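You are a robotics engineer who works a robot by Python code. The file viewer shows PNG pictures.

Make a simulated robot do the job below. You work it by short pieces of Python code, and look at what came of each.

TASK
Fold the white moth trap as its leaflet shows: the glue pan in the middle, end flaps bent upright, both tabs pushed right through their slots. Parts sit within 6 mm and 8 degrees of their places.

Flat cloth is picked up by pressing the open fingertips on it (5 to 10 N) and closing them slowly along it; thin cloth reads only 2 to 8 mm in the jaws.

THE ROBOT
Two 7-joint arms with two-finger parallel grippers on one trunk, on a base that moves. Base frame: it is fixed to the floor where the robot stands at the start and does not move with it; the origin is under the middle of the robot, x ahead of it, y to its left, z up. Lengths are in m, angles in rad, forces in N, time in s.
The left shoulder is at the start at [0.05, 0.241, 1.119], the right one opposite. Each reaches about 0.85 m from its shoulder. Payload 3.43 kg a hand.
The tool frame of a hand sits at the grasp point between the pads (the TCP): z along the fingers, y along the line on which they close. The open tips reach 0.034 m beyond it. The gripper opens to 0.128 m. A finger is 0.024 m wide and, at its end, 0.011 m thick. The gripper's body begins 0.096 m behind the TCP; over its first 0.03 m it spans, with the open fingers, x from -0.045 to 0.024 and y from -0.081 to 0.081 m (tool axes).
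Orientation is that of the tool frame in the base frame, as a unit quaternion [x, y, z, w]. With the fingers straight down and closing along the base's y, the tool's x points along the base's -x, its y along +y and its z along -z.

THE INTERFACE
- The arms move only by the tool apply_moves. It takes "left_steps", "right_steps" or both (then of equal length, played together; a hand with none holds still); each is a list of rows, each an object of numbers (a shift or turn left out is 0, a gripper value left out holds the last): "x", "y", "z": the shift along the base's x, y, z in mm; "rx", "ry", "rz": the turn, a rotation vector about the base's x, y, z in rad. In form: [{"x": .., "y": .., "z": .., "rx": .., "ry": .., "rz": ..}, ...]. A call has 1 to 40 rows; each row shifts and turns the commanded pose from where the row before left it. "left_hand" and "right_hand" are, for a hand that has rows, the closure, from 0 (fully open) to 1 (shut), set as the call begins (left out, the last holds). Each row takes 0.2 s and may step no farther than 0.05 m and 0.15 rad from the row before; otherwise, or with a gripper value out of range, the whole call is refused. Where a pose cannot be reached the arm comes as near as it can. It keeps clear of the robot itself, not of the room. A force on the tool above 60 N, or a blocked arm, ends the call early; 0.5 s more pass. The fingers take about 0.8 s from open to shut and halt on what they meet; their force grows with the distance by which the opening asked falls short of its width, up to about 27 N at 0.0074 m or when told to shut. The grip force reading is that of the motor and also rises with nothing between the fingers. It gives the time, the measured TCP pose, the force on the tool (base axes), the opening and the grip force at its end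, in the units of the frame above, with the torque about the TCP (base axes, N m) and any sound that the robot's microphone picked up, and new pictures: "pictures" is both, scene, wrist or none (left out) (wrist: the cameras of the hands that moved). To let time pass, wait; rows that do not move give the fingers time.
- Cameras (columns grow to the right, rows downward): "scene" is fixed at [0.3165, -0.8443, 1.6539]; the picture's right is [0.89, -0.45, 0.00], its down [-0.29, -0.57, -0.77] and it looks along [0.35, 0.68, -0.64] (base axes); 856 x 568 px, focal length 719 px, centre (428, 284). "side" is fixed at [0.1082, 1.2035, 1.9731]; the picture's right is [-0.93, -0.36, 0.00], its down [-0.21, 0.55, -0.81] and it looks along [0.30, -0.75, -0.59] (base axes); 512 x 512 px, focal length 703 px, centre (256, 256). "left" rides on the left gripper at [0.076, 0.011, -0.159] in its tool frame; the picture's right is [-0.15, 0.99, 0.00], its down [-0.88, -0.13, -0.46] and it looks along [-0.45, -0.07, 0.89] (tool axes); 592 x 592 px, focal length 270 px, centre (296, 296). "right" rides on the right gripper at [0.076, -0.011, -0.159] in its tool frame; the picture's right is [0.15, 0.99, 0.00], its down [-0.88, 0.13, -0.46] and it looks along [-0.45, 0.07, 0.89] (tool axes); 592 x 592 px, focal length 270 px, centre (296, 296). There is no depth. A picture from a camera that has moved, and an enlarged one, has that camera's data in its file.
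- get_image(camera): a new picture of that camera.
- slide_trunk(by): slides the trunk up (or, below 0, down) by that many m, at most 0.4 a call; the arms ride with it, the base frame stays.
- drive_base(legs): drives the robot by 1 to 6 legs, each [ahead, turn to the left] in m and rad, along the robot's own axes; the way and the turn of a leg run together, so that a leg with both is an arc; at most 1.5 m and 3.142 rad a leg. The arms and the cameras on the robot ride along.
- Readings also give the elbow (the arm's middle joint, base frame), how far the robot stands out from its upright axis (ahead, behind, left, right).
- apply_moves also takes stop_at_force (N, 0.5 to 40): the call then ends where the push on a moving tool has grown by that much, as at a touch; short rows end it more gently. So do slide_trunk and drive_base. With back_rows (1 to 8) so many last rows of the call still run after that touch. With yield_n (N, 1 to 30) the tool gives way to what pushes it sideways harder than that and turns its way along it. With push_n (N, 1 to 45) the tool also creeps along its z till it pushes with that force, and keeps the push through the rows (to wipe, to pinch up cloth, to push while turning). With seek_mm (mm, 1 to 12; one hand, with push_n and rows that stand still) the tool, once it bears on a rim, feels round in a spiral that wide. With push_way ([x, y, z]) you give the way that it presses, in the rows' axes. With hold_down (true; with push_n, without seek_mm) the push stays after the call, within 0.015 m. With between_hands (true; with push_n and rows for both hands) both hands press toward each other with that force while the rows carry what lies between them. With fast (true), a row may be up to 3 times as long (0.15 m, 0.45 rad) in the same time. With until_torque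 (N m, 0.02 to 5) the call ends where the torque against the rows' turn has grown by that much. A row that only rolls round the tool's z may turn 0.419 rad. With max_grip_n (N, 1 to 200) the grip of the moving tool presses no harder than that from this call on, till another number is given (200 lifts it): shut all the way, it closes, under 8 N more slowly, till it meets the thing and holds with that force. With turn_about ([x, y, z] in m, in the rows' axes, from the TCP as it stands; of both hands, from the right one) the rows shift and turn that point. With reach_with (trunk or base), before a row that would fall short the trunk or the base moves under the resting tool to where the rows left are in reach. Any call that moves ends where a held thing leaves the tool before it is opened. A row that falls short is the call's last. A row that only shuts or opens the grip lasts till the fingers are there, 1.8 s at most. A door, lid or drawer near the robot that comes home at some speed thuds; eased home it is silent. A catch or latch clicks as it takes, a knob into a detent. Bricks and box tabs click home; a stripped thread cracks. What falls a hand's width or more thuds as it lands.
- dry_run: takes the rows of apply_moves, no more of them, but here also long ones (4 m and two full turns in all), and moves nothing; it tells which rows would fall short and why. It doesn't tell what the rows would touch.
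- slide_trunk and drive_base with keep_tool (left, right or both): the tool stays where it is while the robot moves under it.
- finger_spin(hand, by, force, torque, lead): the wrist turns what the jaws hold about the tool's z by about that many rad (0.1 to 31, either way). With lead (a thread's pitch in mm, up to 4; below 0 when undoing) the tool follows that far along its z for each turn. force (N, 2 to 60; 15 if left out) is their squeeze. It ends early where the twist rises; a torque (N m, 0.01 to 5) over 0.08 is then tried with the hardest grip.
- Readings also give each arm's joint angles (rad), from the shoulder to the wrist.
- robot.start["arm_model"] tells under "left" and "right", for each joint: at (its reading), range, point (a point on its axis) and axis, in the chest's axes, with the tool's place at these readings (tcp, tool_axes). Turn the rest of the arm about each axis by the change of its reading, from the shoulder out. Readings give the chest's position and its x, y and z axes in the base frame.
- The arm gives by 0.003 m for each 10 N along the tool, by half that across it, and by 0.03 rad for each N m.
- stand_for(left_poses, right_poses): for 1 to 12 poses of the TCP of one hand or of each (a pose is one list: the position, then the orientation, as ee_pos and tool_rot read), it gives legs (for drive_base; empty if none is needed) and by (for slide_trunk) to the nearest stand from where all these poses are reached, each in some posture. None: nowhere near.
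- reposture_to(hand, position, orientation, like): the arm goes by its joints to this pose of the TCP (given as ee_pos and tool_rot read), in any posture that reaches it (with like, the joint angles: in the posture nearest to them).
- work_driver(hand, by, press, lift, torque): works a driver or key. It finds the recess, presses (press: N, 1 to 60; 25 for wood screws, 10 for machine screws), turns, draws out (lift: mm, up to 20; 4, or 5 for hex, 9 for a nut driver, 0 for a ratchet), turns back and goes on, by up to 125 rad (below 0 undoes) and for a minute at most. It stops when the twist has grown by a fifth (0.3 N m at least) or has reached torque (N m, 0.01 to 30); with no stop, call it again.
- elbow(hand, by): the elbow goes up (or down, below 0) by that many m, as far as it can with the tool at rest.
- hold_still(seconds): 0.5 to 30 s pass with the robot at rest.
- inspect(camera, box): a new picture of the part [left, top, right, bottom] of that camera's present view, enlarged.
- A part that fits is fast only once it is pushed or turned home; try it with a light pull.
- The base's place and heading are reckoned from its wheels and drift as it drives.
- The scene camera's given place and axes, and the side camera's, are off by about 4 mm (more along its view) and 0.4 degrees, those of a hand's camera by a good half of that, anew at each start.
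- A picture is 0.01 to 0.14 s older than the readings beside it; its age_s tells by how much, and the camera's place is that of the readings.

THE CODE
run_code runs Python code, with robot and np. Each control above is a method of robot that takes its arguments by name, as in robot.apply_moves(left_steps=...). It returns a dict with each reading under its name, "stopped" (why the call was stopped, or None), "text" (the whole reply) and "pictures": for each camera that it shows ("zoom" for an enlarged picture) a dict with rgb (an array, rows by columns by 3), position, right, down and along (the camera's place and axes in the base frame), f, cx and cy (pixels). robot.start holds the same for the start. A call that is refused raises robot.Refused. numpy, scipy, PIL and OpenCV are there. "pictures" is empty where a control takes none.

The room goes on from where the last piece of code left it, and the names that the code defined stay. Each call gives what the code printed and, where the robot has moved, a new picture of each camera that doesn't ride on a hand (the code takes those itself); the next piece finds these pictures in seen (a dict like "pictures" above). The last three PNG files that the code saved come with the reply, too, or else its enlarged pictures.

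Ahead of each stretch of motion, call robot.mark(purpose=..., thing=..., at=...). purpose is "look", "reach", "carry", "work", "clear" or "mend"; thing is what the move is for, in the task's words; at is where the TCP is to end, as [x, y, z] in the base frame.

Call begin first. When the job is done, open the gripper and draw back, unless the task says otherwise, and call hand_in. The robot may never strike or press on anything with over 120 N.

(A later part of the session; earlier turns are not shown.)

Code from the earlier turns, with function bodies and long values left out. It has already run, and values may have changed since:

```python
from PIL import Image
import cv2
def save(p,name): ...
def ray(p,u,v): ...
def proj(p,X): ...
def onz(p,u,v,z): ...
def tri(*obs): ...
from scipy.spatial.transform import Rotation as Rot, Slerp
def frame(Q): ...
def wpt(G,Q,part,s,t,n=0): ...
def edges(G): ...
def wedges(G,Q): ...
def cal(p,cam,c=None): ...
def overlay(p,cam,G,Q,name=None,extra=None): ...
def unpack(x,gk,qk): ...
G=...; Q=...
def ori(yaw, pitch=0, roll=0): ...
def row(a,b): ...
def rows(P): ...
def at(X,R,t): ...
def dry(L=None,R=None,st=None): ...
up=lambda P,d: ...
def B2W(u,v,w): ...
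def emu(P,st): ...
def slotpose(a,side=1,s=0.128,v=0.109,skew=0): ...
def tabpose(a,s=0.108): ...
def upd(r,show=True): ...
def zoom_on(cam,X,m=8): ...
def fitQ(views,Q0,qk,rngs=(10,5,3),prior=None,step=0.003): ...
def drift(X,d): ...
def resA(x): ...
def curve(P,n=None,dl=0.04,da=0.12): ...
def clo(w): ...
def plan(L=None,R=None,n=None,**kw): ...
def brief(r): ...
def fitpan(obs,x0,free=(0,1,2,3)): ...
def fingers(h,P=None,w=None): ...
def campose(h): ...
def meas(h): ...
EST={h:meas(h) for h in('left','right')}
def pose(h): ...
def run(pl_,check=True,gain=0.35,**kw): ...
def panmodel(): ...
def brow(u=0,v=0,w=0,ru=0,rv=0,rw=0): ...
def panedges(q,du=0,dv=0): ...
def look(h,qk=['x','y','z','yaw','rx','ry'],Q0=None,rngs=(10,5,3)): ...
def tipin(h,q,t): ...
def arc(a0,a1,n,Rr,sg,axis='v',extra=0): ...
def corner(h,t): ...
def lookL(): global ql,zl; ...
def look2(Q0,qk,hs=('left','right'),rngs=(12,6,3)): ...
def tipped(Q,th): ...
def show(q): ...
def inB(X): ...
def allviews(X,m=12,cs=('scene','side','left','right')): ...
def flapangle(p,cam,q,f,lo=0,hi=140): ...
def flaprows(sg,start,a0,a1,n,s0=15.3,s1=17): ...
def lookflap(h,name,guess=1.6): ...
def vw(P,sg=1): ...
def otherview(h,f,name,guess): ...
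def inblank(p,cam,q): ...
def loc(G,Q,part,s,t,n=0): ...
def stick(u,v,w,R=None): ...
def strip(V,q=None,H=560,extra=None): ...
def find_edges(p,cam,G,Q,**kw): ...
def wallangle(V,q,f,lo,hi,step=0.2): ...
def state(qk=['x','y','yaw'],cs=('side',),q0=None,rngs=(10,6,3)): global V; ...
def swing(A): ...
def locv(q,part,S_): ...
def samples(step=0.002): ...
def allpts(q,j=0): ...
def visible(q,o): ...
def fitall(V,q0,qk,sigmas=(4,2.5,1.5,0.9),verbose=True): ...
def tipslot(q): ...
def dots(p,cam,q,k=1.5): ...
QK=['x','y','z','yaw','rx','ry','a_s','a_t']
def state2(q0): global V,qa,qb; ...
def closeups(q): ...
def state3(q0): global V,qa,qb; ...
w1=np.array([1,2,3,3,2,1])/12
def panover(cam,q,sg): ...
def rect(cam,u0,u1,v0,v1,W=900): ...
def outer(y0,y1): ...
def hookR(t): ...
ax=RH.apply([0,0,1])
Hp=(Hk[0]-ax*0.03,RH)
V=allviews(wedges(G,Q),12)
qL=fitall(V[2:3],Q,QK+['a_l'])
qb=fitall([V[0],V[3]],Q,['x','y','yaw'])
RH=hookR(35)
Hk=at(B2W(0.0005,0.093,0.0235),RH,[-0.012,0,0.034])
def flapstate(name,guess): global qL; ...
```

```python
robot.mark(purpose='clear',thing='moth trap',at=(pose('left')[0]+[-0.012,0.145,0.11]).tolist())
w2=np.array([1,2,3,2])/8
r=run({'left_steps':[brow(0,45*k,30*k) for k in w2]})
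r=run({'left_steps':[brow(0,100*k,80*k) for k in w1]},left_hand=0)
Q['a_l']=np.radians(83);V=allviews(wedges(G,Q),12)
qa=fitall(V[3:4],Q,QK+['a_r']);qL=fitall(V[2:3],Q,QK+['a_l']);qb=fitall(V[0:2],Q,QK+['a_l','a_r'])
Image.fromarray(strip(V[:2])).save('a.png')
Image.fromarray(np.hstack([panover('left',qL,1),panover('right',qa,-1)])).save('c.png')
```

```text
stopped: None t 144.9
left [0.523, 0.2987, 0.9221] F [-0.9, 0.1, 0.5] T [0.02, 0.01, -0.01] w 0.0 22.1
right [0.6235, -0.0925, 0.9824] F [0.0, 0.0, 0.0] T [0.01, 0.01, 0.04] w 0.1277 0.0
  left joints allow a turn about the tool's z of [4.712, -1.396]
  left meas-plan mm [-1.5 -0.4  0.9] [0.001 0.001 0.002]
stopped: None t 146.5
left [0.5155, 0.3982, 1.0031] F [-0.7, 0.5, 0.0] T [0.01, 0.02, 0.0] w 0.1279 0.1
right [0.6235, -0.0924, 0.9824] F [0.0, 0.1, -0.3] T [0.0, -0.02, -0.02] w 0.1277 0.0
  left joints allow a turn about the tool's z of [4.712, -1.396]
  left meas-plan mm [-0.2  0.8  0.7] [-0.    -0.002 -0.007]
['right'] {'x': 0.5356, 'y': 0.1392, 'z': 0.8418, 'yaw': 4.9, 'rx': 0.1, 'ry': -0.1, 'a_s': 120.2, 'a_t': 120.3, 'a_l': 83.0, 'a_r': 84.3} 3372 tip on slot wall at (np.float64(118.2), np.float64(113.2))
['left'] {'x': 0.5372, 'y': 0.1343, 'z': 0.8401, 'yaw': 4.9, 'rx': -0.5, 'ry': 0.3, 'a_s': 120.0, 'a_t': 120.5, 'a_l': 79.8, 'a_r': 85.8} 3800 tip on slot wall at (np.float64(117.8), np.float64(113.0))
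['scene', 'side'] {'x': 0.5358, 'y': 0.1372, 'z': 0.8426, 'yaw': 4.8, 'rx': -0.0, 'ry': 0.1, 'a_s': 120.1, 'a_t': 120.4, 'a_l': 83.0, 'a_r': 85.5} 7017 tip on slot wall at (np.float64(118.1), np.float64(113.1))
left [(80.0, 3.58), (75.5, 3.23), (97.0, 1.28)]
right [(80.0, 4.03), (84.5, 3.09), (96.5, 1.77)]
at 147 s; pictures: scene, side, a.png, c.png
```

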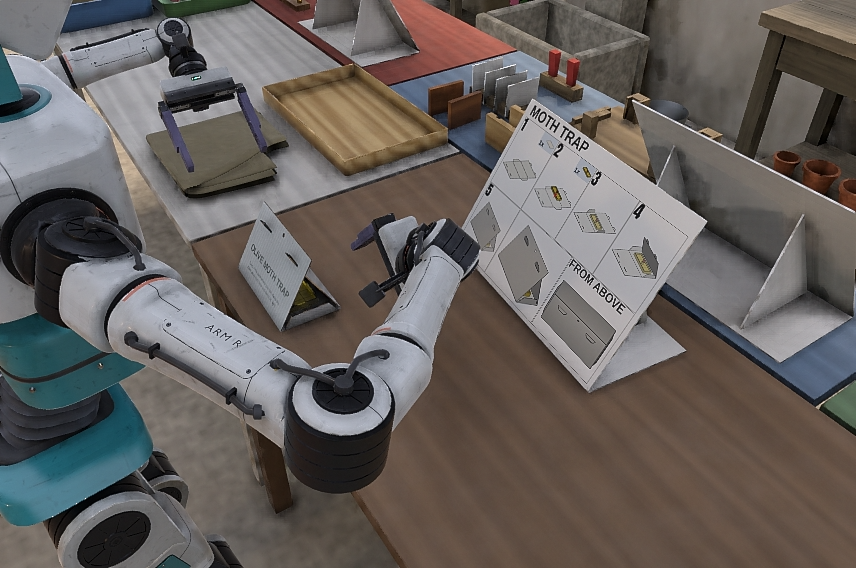

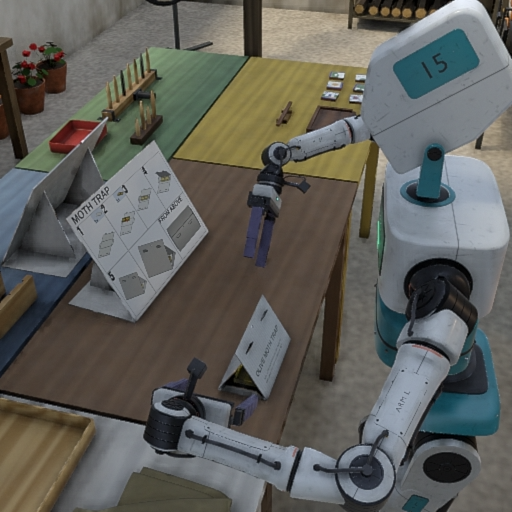

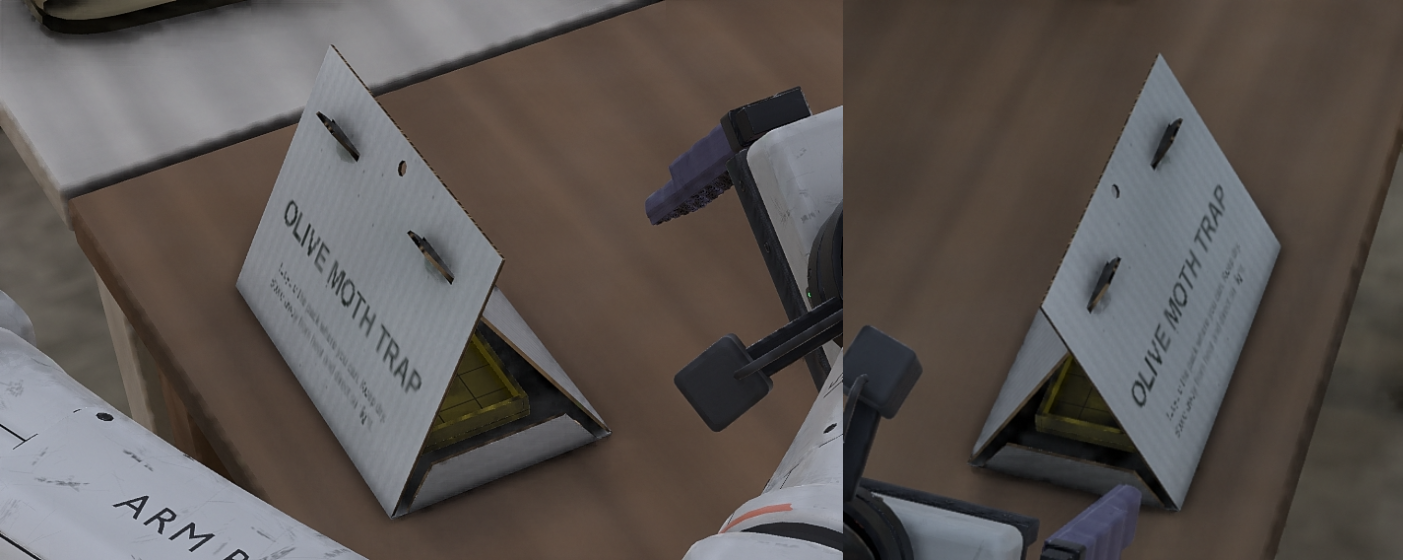

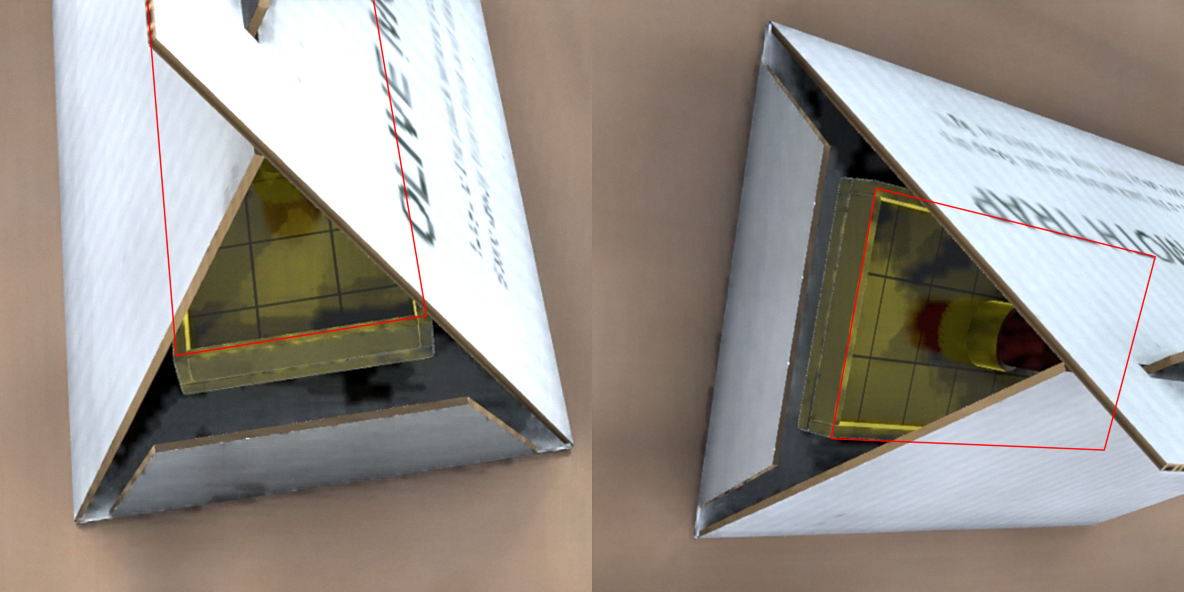

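Request:
hand_in()

```text
Handed in.
```

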